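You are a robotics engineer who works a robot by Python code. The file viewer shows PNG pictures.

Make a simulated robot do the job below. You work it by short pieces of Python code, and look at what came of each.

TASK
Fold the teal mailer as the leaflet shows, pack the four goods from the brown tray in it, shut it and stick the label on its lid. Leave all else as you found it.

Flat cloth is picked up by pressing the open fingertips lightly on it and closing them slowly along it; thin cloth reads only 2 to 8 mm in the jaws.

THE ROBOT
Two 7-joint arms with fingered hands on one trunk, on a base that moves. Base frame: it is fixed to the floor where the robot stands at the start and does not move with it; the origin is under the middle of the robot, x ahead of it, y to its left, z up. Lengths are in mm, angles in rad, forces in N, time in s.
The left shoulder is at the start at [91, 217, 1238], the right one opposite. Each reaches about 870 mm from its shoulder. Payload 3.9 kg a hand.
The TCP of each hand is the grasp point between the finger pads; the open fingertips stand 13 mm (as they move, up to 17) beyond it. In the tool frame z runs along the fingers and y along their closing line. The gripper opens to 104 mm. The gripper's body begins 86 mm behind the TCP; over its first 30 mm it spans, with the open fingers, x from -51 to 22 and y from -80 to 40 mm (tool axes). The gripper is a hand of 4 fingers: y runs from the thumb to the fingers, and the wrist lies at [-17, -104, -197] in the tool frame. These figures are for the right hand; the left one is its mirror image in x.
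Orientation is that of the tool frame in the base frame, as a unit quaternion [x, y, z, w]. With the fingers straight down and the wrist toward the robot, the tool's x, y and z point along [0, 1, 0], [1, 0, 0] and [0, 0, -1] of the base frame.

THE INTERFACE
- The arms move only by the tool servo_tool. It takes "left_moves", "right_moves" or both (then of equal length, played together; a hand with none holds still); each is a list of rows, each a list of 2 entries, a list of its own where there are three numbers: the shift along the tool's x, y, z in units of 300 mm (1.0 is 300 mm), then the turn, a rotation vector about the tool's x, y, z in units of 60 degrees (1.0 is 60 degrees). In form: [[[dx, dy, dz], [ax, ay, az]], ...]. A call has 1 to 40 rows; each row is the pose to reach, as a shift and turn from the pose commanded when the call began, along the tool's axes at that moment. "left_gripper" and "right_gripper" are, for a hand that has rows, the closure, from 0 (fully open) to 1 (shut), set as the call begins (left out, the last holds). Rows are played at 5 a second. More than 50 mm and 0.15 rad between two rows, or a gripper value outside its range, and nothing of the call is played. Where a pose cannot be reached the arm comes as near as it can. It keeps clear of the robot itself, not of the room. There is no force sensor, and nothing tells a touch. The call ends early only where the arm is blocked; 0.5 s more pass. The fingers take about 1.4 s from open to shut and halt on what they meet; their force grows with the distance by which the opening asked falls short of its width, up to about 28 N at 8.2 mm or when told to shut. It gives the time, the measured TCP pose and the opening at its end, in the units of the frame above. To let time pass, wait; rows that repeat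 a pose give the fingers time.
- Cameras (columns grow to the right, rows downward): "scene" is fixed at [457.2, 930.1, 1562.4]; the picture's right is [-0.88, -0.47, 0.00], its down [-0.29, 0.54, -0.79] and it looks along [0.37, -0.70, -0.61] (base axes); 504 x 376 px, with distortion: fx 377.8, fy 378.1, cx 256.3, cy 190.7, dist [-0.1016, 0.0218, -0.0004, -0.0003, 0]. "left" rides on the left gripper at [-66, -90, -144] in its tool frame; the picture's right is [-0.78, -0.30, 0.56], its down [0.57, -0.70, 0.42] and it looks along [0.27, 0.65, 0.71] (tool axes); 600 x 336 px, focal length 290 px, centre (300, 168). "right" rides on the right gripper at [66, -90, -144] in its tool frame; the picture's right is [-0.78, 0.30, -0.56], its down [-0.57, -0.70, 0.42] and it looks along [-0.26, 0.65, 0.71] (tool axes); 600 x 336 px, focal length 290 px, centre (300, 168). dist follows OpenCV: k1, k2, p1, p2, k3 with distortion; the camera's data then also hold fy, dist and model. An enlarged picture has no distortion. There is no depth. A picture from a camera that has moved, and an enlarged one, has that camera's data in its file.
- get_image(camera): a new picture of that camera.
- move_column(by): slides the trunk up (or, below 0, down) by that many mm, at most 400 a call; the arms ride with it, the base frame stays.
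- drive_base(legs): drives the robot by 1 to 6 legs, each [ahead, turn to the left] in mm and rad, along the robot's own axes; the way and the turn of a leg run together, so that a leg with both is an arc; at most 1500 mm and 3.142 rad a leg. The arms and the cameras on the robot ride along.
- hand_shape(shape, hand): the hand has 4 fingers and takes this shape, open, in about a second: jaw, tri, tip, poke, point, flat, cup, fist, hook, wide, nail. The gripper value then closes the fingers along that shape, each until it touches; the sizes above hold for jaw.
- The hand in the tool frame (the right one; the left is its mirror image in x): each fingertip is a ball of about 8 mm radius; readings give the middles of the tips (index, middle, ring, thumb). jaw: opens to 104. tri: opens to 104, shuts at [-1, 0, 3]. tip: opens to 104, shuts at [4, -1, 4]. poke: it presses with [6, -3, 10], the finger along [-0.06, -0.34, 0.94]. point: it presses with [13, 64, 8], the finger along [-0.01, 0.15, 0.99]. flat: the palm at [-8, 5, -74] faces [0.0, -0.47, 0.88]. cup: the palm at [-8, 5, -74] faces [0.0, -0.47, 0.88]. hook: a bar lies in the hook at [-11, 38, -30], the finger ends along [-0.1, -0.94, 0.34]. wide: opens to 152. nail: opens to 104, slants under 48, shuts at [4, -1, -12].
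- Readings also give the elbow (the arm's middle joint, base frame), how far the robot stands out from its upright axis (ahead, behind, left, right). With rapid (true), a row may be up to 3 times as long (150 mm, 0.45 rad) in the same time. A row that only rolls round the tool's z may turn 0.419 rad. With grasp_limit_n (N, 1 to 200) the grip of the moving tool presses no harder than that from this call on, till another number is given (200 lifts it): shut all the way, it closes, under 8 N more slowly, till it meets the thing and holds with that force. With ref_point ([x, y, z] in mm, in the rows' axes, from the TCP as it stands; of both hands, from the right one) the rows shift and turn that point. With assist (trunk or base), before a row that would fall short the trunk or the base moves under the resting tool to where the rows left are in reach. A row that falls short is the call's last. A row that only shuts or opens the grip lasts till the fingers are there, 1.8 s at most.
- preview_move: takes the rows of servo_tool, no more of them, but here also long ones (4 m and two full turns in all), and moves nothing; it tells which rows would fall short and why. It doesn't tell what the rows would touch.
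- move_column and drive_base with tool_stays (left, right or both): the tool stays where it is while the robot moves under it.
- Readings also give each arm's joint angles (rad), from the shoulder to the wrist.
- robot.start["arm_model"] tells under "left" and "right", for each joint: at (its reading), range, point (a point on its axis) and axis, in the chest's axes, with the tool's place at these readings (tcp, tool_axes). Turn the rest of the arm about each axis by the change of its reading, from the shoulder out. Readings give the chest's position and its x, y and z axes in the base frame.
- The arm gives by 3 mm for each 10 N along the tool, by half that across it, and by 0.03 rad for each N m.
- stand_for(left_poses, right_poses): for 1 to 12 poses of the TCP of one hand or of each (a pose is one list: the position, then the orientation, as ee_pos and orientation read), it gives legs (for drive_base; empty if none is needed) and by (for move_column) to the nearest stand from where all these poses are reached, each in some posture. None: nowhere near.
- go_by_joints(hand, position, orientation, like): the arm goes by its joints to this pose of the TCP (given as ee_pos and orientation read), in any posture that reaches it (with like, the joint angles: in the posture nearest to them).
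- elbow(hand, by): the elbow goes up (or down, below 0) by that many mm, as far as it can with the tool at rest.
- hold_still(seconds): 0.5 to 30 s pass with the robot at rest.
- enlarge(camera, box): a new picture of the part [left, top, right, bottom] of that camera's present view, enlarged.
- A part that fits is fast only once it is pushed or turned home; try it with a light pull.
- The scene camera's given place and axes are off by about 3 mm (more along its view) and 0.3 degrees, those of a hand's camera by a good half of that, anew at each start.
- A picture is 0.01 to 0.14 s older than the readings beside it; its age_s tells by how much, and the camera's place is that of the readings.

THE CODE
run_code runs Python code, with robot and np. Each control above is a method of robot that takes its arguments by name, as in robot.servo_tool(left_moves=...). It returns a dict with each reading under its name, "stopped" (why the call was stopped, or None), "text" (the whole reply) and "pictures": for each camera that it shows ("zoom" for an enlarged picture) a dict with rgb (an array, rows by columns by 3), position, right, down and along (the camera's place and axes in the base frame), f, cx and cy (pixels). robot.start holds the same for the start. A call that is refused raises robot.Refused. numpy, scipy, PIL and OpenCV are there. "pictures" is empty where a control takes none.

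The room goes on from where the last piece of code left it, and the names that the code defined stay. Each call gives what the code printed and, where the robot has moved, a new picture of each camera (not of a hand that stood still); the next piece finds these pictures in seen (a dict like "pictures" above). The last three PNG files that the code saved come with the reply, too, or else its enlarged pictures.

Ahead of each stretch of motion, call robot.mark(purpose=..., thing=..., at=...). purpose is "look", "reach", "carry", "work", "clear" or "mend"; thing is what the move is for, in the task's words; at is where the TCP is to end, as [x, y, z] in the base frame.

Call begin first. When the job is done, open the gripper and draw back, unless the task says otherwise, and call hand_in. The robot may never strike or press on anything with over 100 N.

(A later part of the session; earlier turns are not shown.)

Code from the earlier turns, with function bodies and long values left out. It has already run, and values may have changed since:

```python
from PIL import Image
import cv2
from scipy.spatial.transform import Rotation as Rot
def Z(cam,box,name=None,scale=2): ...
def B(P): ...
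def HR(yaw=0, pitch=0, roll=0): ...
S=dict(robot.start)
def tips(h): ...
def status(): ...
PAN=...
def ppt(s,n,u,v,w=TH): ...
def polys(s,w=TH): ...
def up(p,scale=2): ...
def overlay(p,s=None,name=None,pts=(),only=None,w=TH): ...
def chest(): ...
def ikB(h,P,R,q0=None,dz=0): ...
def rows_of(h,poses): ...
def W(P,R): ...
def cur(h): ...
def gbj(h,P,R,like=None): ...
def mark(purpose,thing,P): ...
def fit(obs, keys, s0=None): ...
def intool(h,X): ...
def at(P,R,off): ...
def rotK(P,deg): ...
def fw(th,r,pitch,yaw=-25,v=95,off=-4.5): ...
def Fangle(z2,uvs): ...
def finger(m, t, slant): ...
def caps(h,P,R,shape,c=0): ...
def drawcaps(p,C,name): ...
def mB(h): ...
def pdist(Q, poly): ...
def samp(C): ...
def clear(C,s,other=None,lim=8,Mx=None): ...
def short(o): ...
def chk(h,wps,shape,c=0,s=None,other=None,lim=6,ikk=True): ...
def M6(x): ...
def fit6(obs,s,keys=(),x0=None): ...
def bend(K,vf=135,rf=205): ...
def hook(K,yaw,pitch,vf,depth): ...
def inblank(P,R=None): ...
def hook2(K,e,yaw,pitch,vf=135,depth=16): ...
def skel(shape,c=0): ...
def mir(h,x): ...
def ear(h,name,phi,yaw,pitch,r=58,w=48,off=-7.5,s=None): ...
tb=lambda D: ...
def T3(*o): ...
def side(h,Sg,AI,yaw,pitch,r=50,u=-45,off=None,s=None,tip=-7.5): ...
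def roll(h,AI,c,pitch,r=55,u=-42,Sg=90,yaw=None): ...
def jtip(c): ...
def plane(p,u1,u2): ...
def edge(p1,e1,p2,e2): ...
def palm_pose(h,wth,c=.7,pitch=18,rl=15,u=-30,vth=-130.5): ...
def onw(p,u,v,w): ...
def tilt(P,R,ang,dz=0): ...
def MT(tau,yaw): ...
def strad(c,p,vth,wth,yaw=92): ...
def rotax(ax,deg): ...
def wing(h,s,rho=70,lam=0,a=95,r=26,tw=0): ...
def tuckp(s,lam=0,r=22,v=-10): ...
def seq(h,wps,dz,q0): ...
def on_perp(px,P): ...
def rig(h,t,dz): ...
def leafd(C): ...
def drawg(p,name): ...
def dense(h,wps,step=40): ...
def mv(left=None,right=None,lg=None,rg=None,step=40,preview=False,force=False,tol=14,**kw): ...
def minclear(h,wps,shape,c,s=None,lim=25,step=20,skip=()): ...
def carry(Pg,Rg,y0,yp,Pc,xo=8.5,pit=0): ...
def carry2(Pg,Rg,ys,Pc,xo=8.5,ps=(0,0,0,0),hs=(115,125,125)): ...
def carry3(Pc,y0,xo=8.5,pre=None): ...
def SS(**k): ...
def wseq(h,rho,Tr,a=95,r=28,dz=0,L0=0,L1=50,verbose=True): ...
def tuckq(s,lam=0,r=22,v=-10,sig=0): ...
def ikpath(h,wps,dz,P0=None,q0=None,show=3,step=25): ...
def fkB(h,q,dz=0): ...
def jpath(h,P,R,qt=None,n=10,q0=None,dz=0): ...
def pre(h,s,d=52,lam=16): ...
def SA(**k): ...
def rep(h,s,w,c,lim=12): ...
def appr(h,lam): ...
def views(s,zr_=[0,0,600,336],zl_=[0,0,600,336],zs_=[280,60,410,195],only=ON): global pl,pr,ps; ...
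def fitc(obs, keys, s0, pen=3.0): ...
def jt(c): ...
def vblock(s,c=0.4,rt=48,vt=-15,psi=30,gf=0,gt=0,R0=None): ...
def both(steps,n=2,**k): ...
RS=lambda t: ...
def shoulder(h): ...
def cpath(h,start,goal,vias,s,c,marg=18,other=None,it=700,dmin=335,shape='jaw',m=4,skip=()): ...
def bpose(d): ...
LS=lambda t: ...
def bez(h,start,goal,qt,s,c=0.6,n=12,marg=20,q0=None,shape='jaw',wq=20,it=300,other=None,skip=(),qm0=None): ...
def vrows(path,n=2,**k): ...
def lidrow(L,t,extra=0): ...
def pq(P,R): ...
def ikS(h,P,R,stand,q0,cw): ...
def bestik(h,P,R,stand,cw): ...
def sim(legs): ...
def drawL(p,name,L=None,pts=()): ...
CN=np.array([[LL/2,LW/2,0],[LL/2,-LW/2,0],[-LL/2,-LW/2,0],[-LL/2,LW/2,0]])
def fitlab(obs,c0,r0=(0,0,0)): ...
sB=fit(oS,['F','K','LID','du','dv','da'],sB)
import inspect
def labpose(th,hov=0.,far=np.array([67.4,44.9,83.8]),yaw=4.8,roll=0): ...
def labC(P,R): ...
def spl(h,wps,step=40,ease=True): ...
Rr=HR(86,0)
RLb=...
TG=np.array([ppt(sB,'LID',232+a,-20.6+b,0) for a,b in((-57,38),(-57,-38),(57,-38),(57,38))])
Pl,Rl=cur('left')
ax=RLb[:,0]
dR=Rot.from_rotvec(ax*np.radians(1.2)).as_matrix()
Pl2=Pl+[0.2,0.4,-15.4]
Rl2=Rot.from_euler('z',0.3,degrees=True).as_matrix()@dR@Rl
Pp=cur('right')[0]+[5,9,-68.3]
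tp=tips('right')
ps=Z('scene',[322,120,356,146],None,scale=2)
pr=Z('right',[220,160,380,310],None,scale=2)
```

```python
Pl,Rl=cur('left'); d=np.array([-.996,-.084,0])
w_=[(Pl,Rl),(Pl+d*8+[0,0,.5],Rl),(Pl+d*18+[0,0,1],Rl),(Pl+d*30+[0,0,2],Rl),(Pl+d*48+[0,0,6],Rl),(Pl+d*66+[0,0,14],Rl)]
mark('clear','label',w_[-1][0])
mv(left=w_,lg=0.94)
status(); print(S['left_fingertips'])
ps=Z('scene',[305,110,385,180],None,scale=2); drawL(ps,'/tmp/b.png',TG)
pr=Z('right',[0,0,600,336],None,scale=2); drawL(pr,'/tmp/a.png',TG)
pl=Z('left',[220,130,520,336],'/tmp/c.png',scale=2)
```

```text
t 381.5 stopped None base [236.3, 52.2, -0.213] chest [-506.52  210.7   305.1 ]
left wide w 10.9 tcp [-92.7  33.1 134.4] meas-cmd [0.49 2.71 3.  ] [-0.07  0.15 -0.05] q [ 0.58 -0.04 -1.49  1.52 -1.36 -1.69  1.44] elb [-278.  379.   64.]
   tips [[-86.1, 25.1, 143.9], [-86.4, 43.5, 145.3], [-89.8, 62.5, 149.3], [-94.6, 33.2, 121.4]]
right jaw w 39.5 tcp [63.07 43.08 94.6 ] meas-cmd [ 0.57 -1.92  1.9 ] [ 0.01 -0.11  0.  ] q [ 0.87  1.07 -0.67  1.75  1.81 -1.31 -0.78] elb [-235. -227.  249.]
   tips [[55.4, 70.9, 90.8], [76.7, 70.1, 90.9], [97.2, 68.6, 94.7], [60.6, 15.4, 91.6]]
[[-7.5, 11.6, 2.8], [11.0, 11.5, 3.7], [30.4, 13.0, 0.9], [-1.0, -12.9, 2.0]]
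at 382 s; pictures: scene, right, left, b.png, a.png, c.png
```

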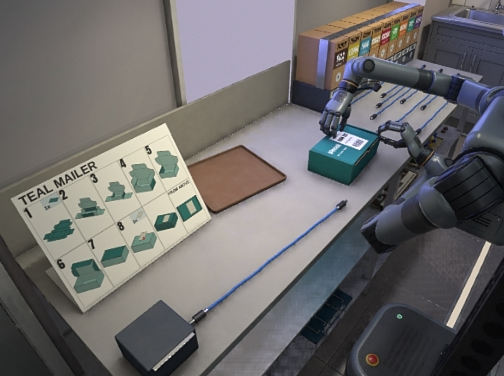

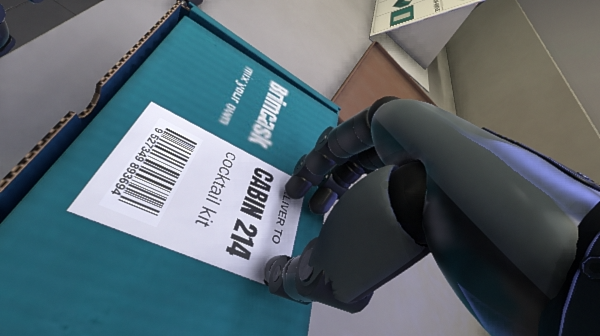

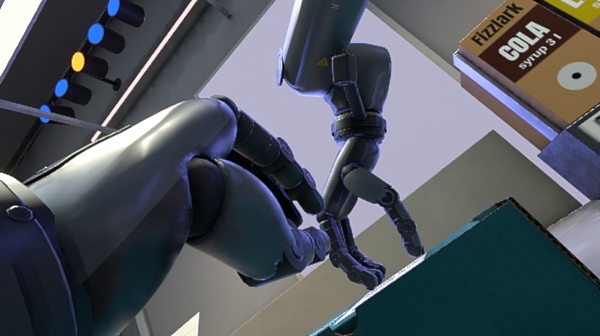

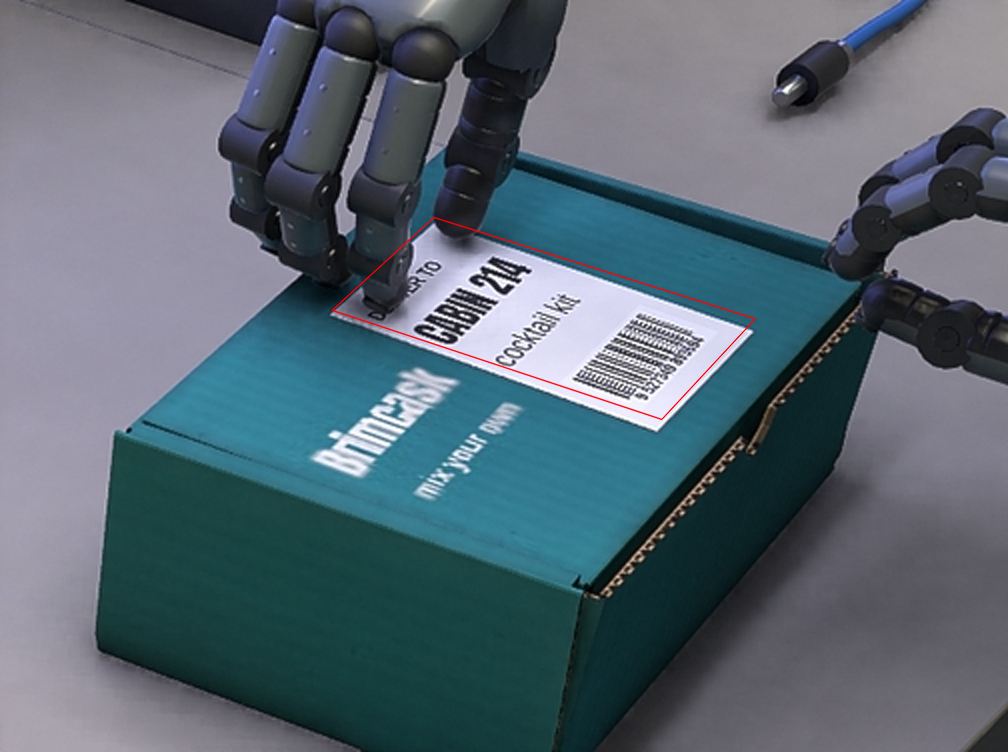

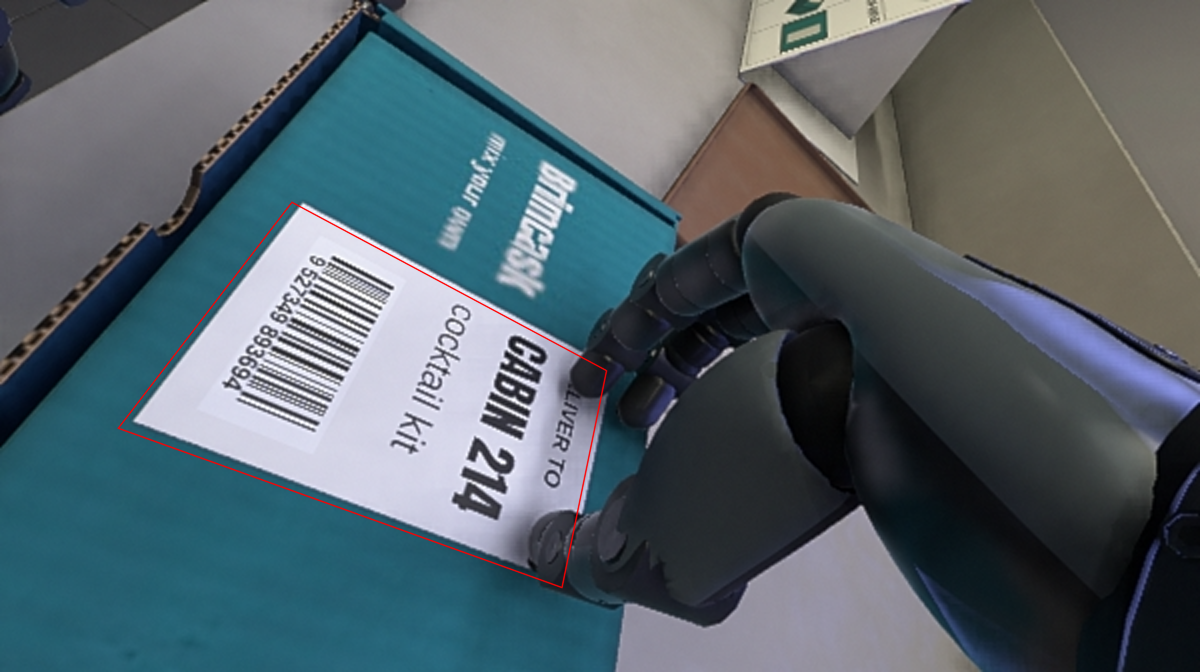

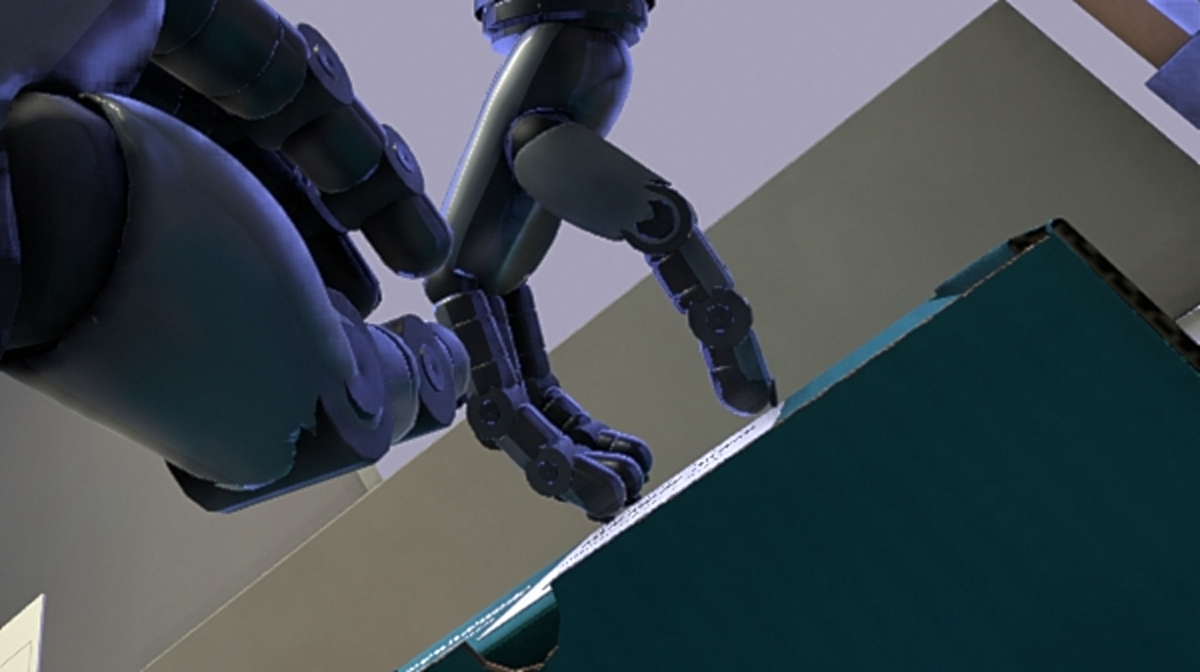

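```python
cL,RLb=fitlab([(ps,(331,316),0,1),(ps,(753,332),2,1),(ps,(657,431),3,1),(pr,(134,420),2,1),(pr,(303,203),3,1),(pl,(478,639),3,.3)],TG.mean(0),(0,0,.08))
Lf=cL+CN@RLb.T; print(Lf.round(1), np.degrees(Rot.from_matrix(RLb).as_euler('ZYX')).round(1))
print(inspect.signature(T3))
p=Z('scene',[310,140,370,185],'/tmp/b.png',scale=2)
p=Z('left',[300,220,460,336],'/tmp/c.png',scale=2)
```

```text
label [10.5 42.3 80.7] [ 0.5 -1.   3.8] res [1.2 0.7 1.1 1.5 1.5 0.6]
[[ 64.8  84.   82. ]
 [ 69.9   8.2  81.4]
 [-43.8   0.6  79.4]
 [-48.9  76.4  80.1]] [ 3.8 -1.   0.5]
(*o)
at 382 s; pictures: b.png, c.png
```

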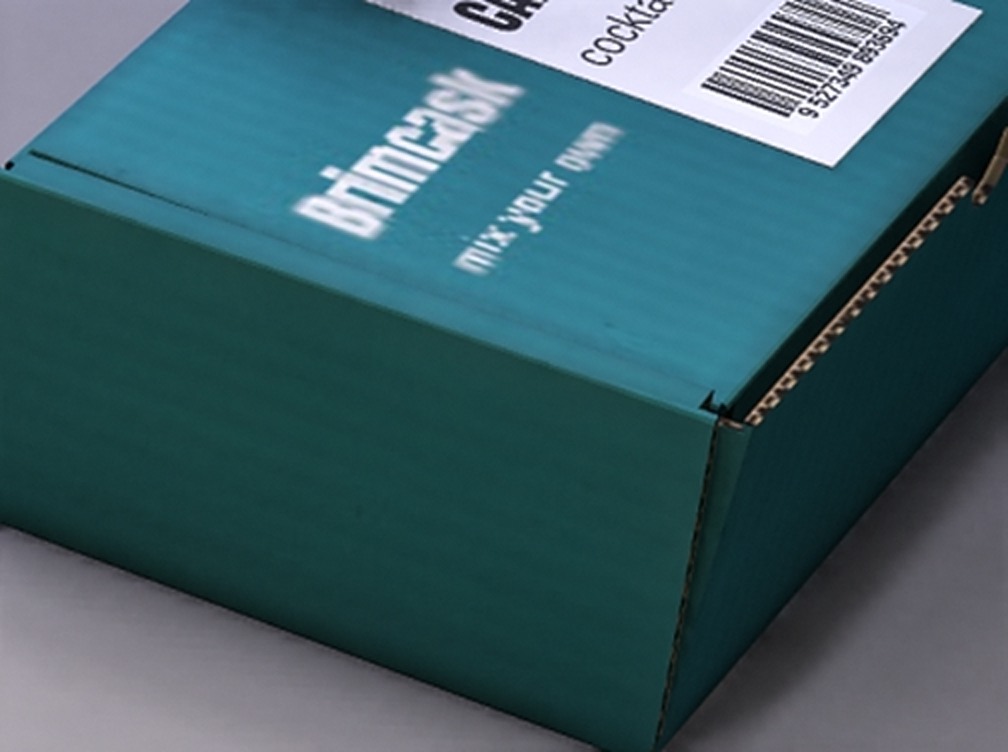

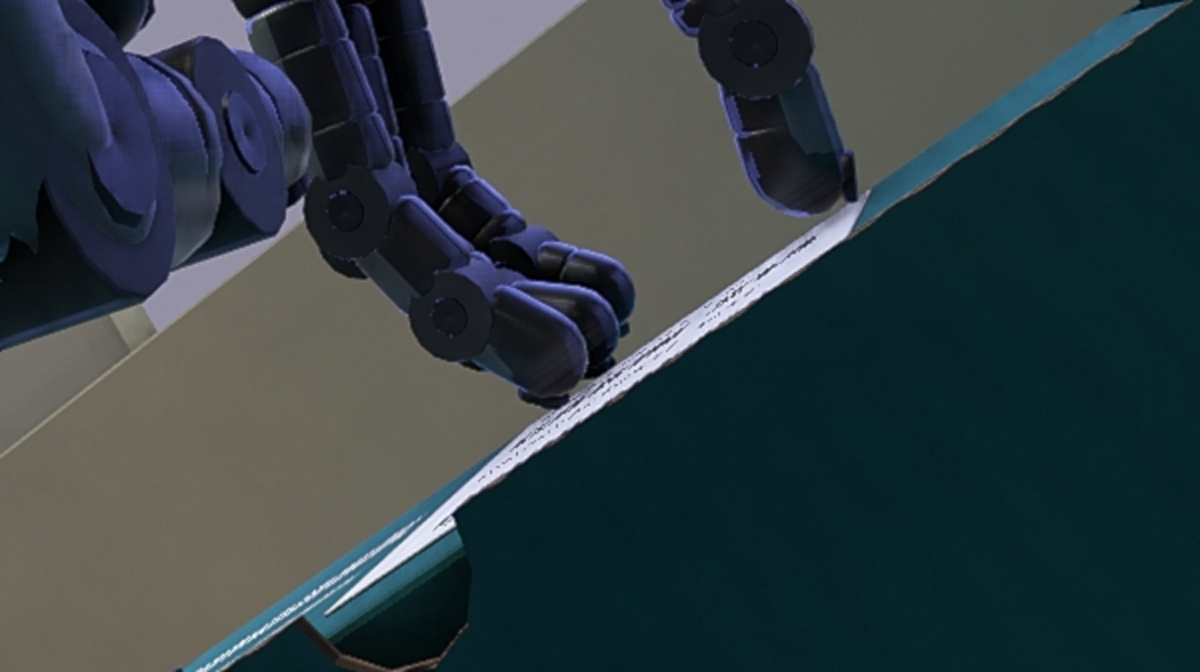

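```python
ea=RLb[:,0].copy(); ea[2]=0; eb=np.array([-ea[1],ea[0],0]); c0=np.array([cL[0],cL[1],0])
def LP(a,w,b=0): return c0+ea*a+eb*b+[0,0,w]
Rp=HR(93.8,2.5); Pc=cur('right')[0]; Rf=HR(86,2.5)
wR=[(Pc+[0,0,-3.5],Rf),(Pc+[0,0,-3.5],Rf),(Pc+[0,0,-3.5],Rf),(Pc+[-2,0,11],Rf),
    (LP(22,107),HR(91,2.5)),(LP(6,100),Rp),(LP(6,92),Rp),(LP(6,87.5),Rp),(LP(6,87.5),Rp),(LP(6,87.5),Rp),(LP(5,102),Rp),
    (LP(-20,106),Rp),(LP(-36,99),Rp),(LP(-36,91.5),Rp),(LP(-36,86.7),Rp),(LP(-36,86.7),Rp),(LP(-36,86.7),Rp)]
wL2=spl('left',[((-104,70,175),HR(0,72)),((-105,190,225),HR(-12,66))],step=22)
print(len(wR),len(wL2),len(dense('right',wR)))
print([short(clear(caps('left',P,R,'jaw',0),sB,None,25)) for P,R in wL2[2:5]])
ok=mv(left=wL2,right=wR,preview=True)
if ok:
    mark('work','label',wR[-1][0])
    mv(left=wL2,right=wR,lg=0.0)
    status(); print(S['right_fingertips'])
    ps=Z('scene',[305,110,385,180],None,scale=2); drawL(ps,'/tmp/b.png',Lf)
    pr=Z('right',[0,0,600,336],None,scale=2); drawL(pr,'/tmp/a.png',Lf)
```

```text
17 11 17
['', '', '']
17 rows every row is in reach
t 385.1 stopped None base [236.3, 52.2, -0.213] chest [-506.91  210.11  305.7 ]
left wide w 151.9 tcp [-105.69  191.5   226.8 ] meas-cmd [-0.69  1.5   1.8 ] [-0.02 -0.05  0.15] q [ 0.51  0.66 -1.36  2.44 -1.14 -1.45  1.37] elb [-283.  575.  100.]
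   tips [[-89.1, 173.0, 308.9], [-82.2, 197.9, 308.8], [-79.6, 224.4, 310.6], [-151.7, 200.7, 155.5]]
right jaw w 39.8 tcp [-26.15  38.98  92.6 ] meas-cmd [-0.77 -0.9   5.9 ] [-0.58 -0.59 -0.2 ] q [ 0.68  1.28 -0.57  2.06  1.95 -1.25 -0.85] elb [-296. -268.  266.]
   tips [[-37.4, 65.6, 89.6], [-16.2, 67.7, 89.9], [4.3, 68.7, 93.8], [-24.1, 9.5, 87.7]]
[[9.6, 27.2, 3.8], [-11.7, 27.9, 3.7], [-32.3, 27.8, 0.0], [-0.2, -29.7, 3.9]]
at 385 s; pictures: scene, right, left, b.png, a.png
```

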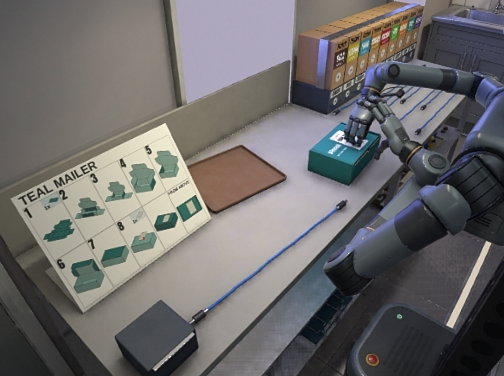

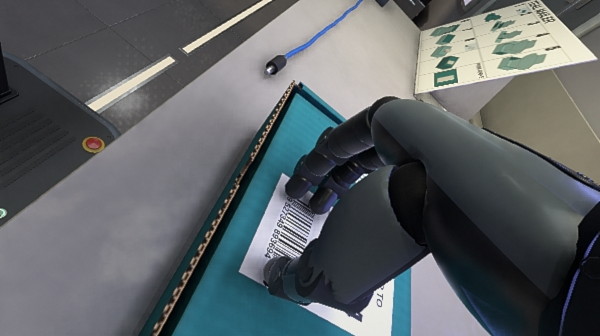

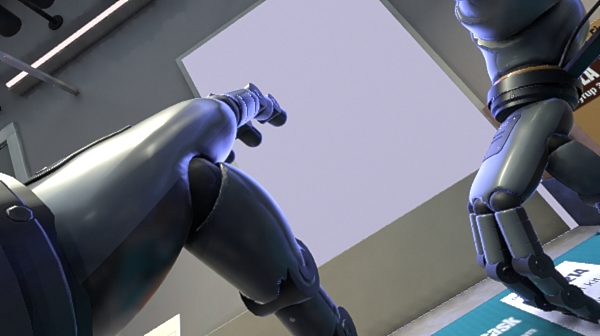

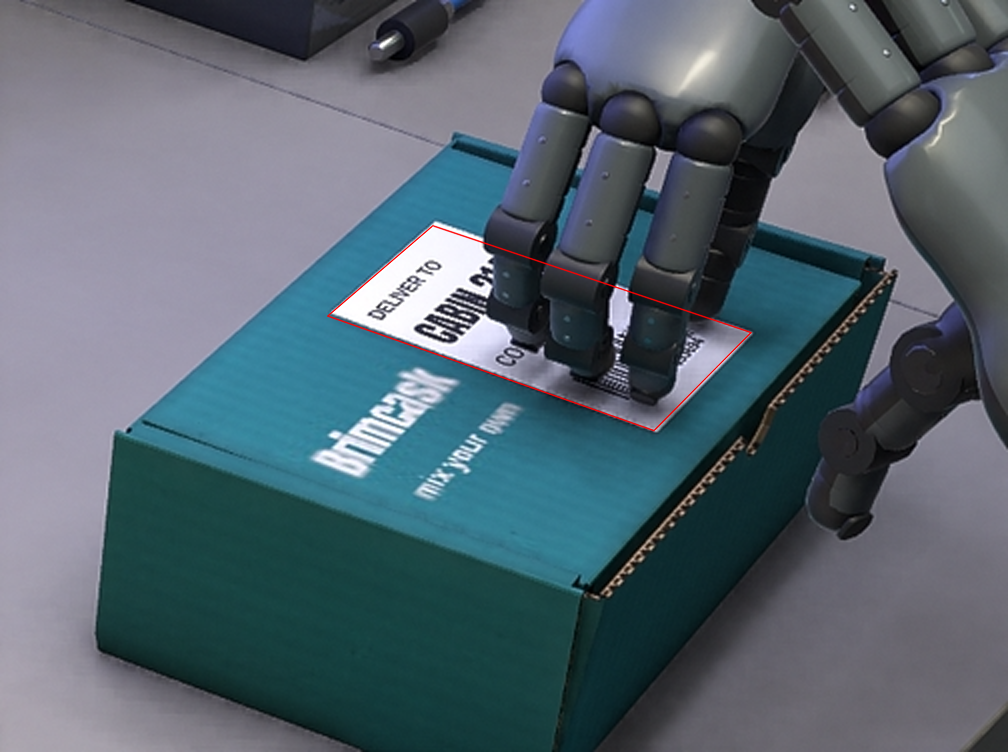

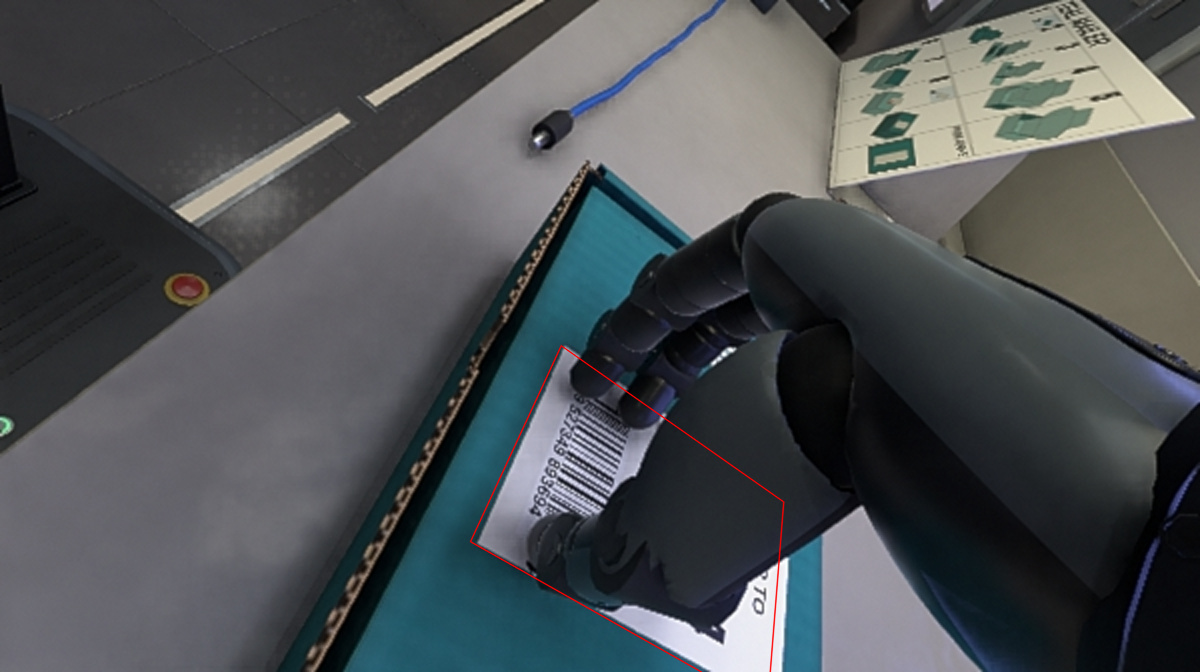

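```python
mark('work','label',LP(2,88))
mv(right=[(LP(-35,100),Rp),(LP(-26,107),Rp)])
mv(right=[(LP(-8,106),Rp),(LP(2,100),Rp),(LP(2,93),Rp),(LP(2,87.5),Rp),(LP(2,87.5),Rp),(LP(2,87.5),Rp),(LP(2,87.5),Rp),(LP(2,87.5),Rp)],rg=0.9)
status()
ps=Z('scene',[305,110,385,180],None,scale=2); drawL(ps,'/tmp/c.png',Lf)
Pe=np.array([45.,-25,235]); Re=HR(62,0)
mark('clear','label',Pe)
mv(right=[(LP(2,100),Rp),(LP(3,118,-2),Rp)])
mv(right=spl('right',[((22,22,170),HR(82,1)),(Pe,Re)],step=40),rg=0.0,step=50)
status()
ps=Z('scene',[305,110,385,180],None,scale=2); drawL(ps,'/tmp/b.png',Lf)
pr=Z('right',[0,0,600,336],None,scale=2); drawL(pr,'/tmp/a.png',Lf)
```

```text
t 387.9 stopped None base [236.3, 52.2, -0.213] chest [-506.91  210.62  304.6 ]
left wide w 151.9 tcp [-106.06  191.32  227.  ] meas-cmd [-1.06  1.32  2.  ] [-0.02 -0.05  0.15] q [ 0.51  0.66 -1.36  2.44 -1.14 -1.45  1.37] elb [-283.  573.  100.]
   tips [[-89.4, 172.8, 309.1], [-82.6, 197.7, 309.0], [-80.0, 224.2, 310.8], [-152.0, 200.5, 155.7]]
right jaw w 9.8 tcp [13.71 42.42 93.1 ] meas-cmd [ 1.19 -0.01  5.6 ] [-0.15 -0.41 -0.2 ] q [ 0.77  1.17 -0.61  1.9   1.92 -1.31 -0.88] elb [-267. -248.  252.]
   tips [[5.0, 55.4, 90.0], [23.9, 55.9, 89.6], [43.2, 58.4, 93.8], [14.3, 30.9, 89.8]]
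t 391.3 stopped None base [236.3, 52.2, -0.213] chest [-505.13  210.9   305.9 ]
left wide w 151.9 tcp [-104.4   190.24  227.  ] meas-cmd [0.6  0.24 2.  ] [0.03 0.13 0.08] q [ 0.52  0.66 -1.36  2.44 -1.14 -1.45  1.36] elb [-283.  573.  100.]
   tips [[-87.5, 171.7, 309.1], [-80.7, 196.6, 308.9], [-78.1, 223.0, 310.7], [-150.6, 199.6, 155.8]]
right jaw w 95.8 tcp [ 47.22 -25.16 234.  ] meas-cmd [ 2.22 -0.16 -1.  ] [-0.15 -0.21  0.11] q [ 0.91  1.4  -0.48  1.91  1.92 -1.31 -0.36] elb [-292. -271.  323.]
   tips [[62.7, 29.1, 229.4], [84.3, 22.3, 229.9], [105.6, 11.0, 234.1], [20.2, -78.0, 232.9]]
at 393 s; pictures: scene, right, c.png, b.png, a.png
```

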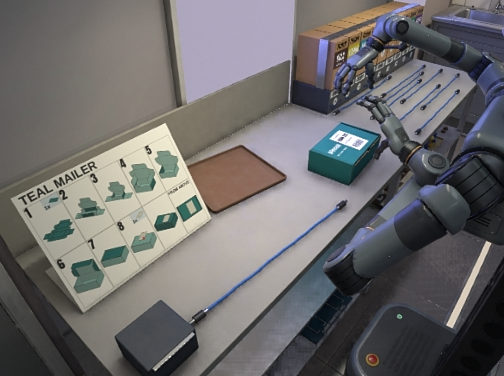

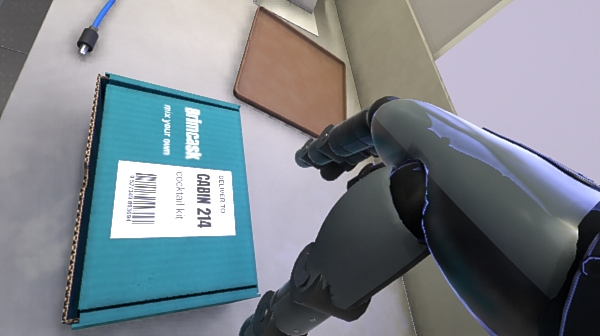

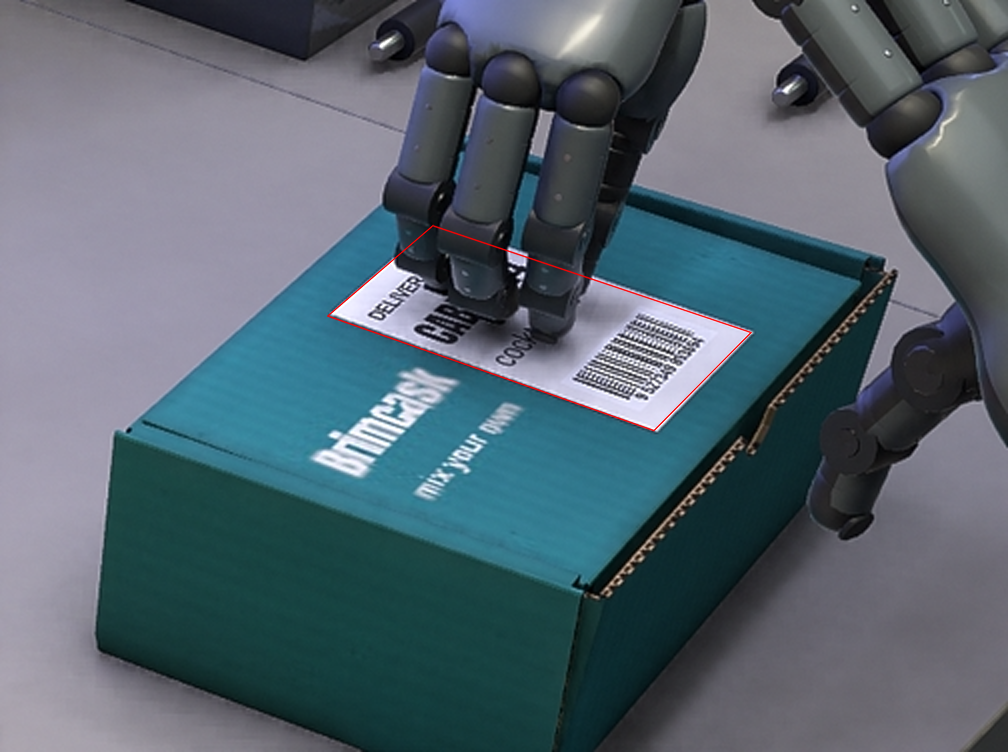

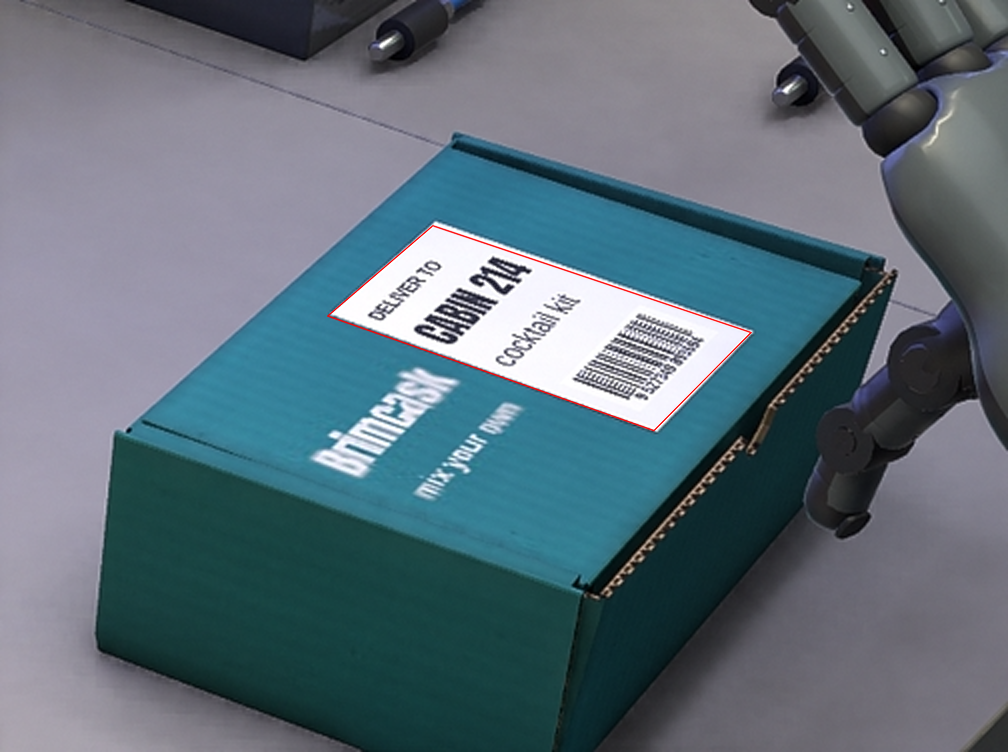

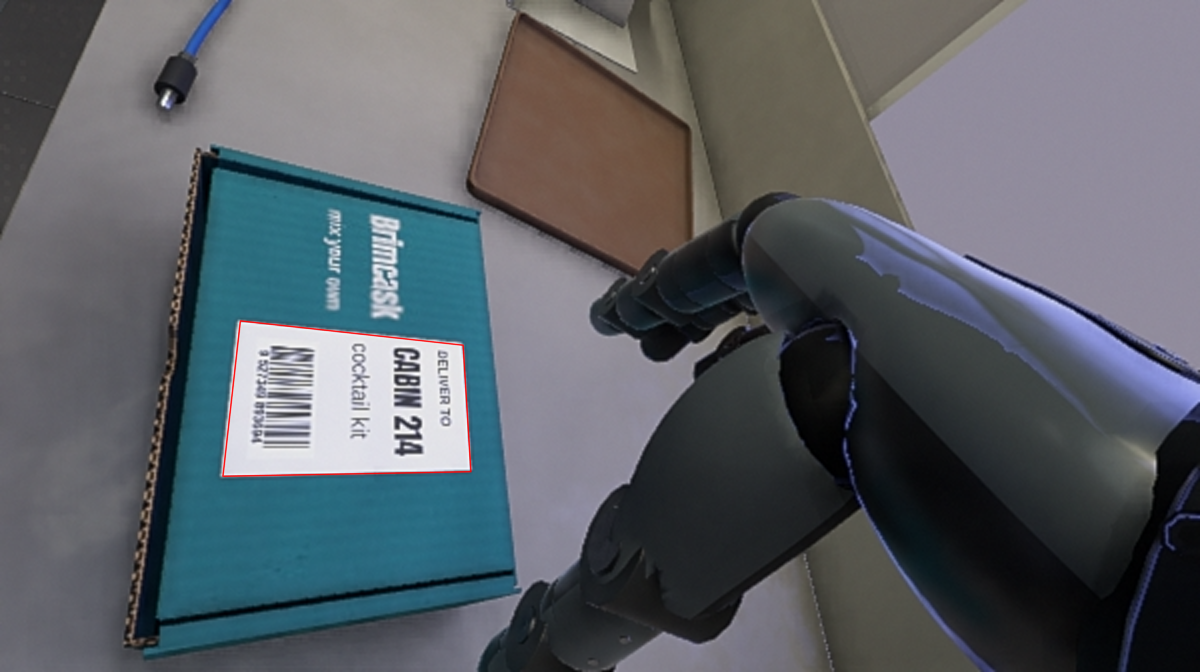

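```python
a=robot.start['pictures']['scene']['rgb']; b=robot.get_image(camera='scene')['pictures']['scene']['rgb']
up=lambda x:cv2.resize(x,None,fx=2,fy=2,interpolation=cv2.INTER_CUBIC)
Image.fromarray(np.vstack([up(a),up(b)])).save('/tmp/a.png')
g=lambda x:cv2.cvtColor(x,cv2.COLOR_RGB2GRAY)
Image.fromarray(up(np.dstack([g(a),g(b),g(b)]))).save('/tmp/b.png')
p=Z('right',[40,60,280,336],'/tmp/c.png',scale=2)
```

```text
at 397 s; pictures: a.png, b.png, c.png
```

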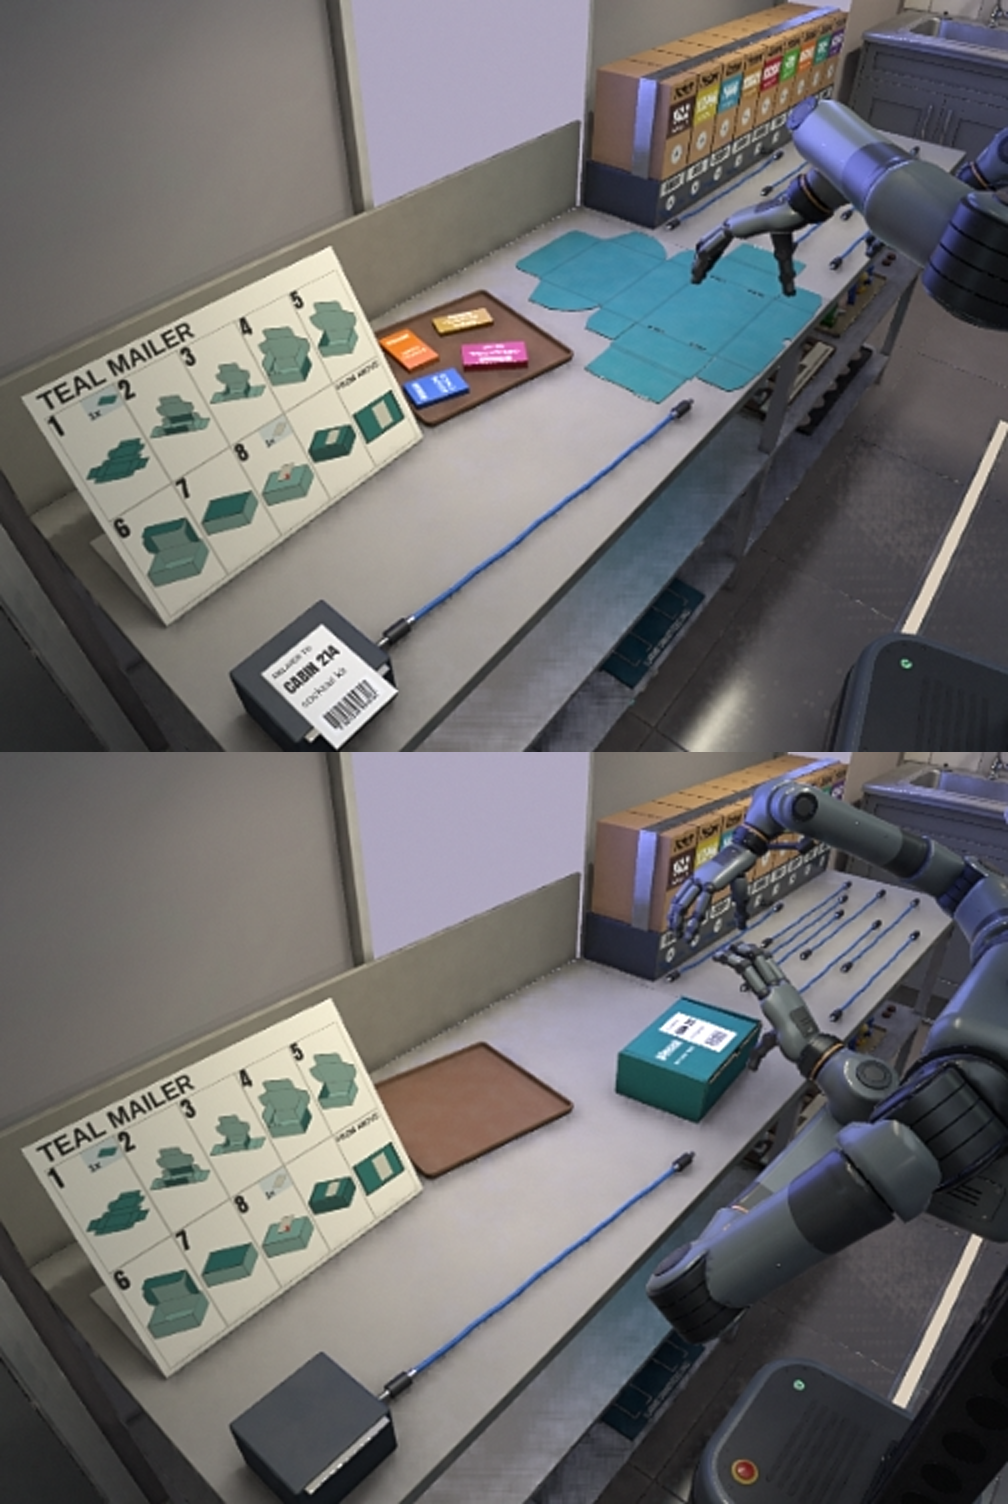

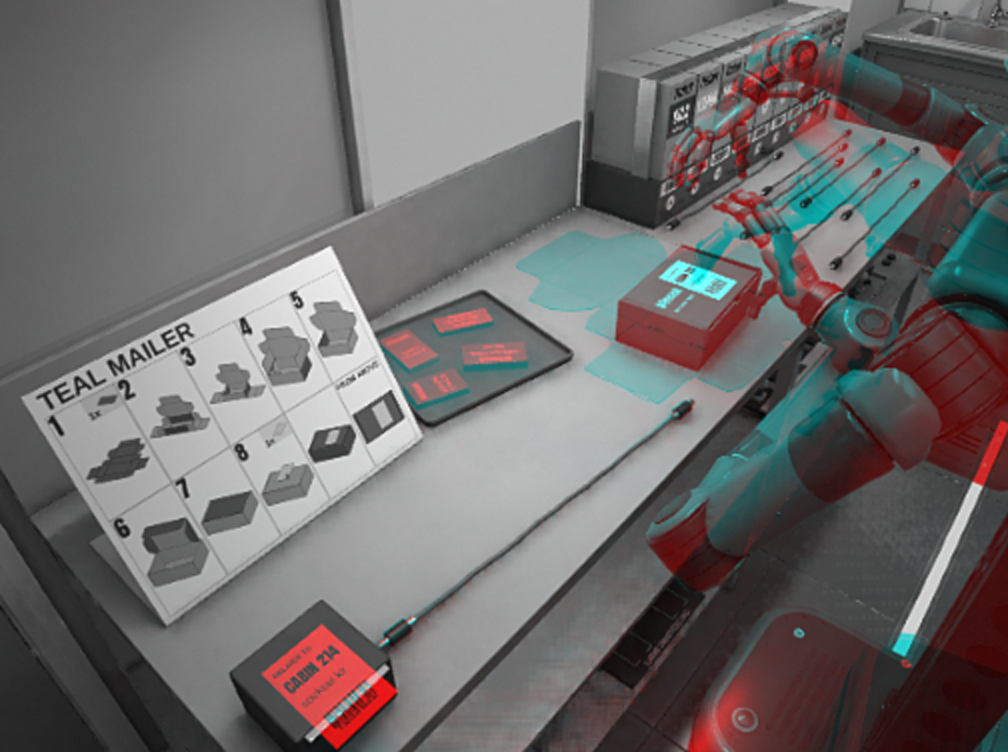

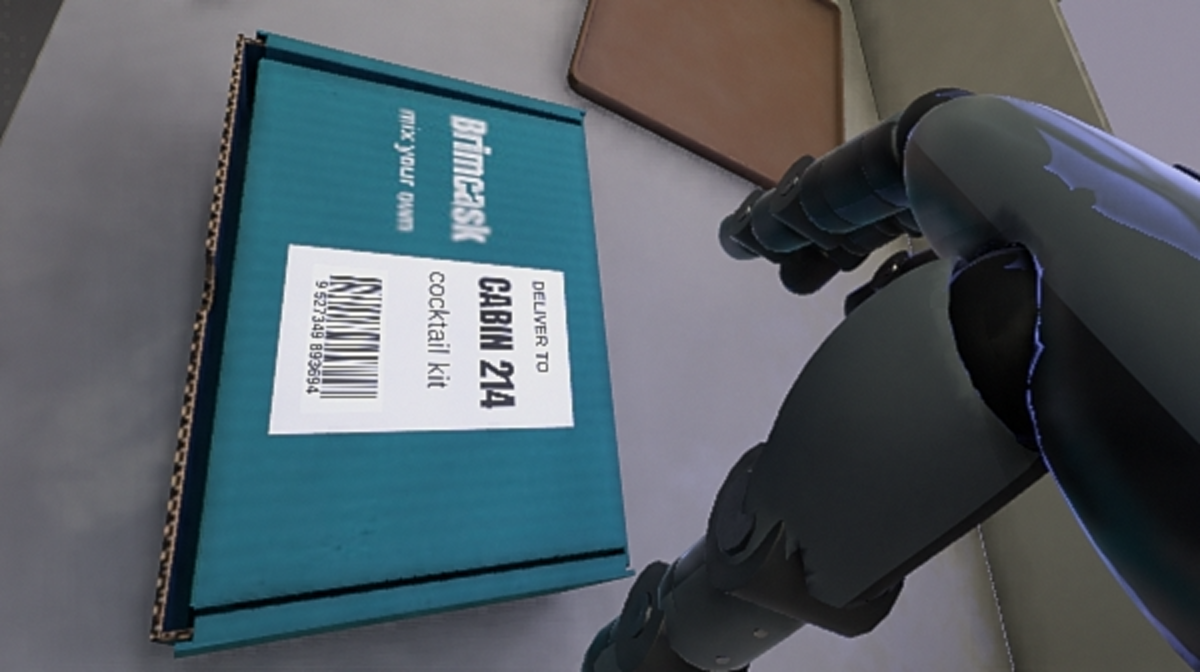

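```python
p0=robot.start['pictures']['scene']
for nm,(x,y) in (('right plug',(341,205)),('left plug',(198,315))):
    A=np.float32(g(a)[y-9:y+9,x-11:x+11]); Bm=np.float32(g(b)[y-9:y+9,x-11:x+11])
    M=np.eye(2,3,dtype=np.float32); cv2.findTransformECC(A,Bm,M,cv2.MOTION_TRANSLATION,(3,100,1e-5),None,1)
    dist=np.linalg.norm(B(np.array([-107,290 if nm[0]=='r' else 850,10.]))-np.array(p0['position']))
    print(nm,M[:,2].round(2),'mm ~',round(float(np.linalg.norm(M[:,2])*dist/378),1))
for h,c in(('left',0),('right',0)):
    print(h,min(clear(caps(h,*mB(h),'jaw',c),sB,None,400).items(),key=lambda x:x[1] if x[0][1] in PAN else 999))
```

```text
right plug [0.9  0.42] mm ~ 3.0
left plug [0.63 0.61] mm ~ 2.0
left (('t2', 'F'), 93.1)
right (('f12', 'K'), 138.7)
at 397 s; pictures: none, as the robot has not moved
```

Request:
hand_in()

```text
Handed in.
```

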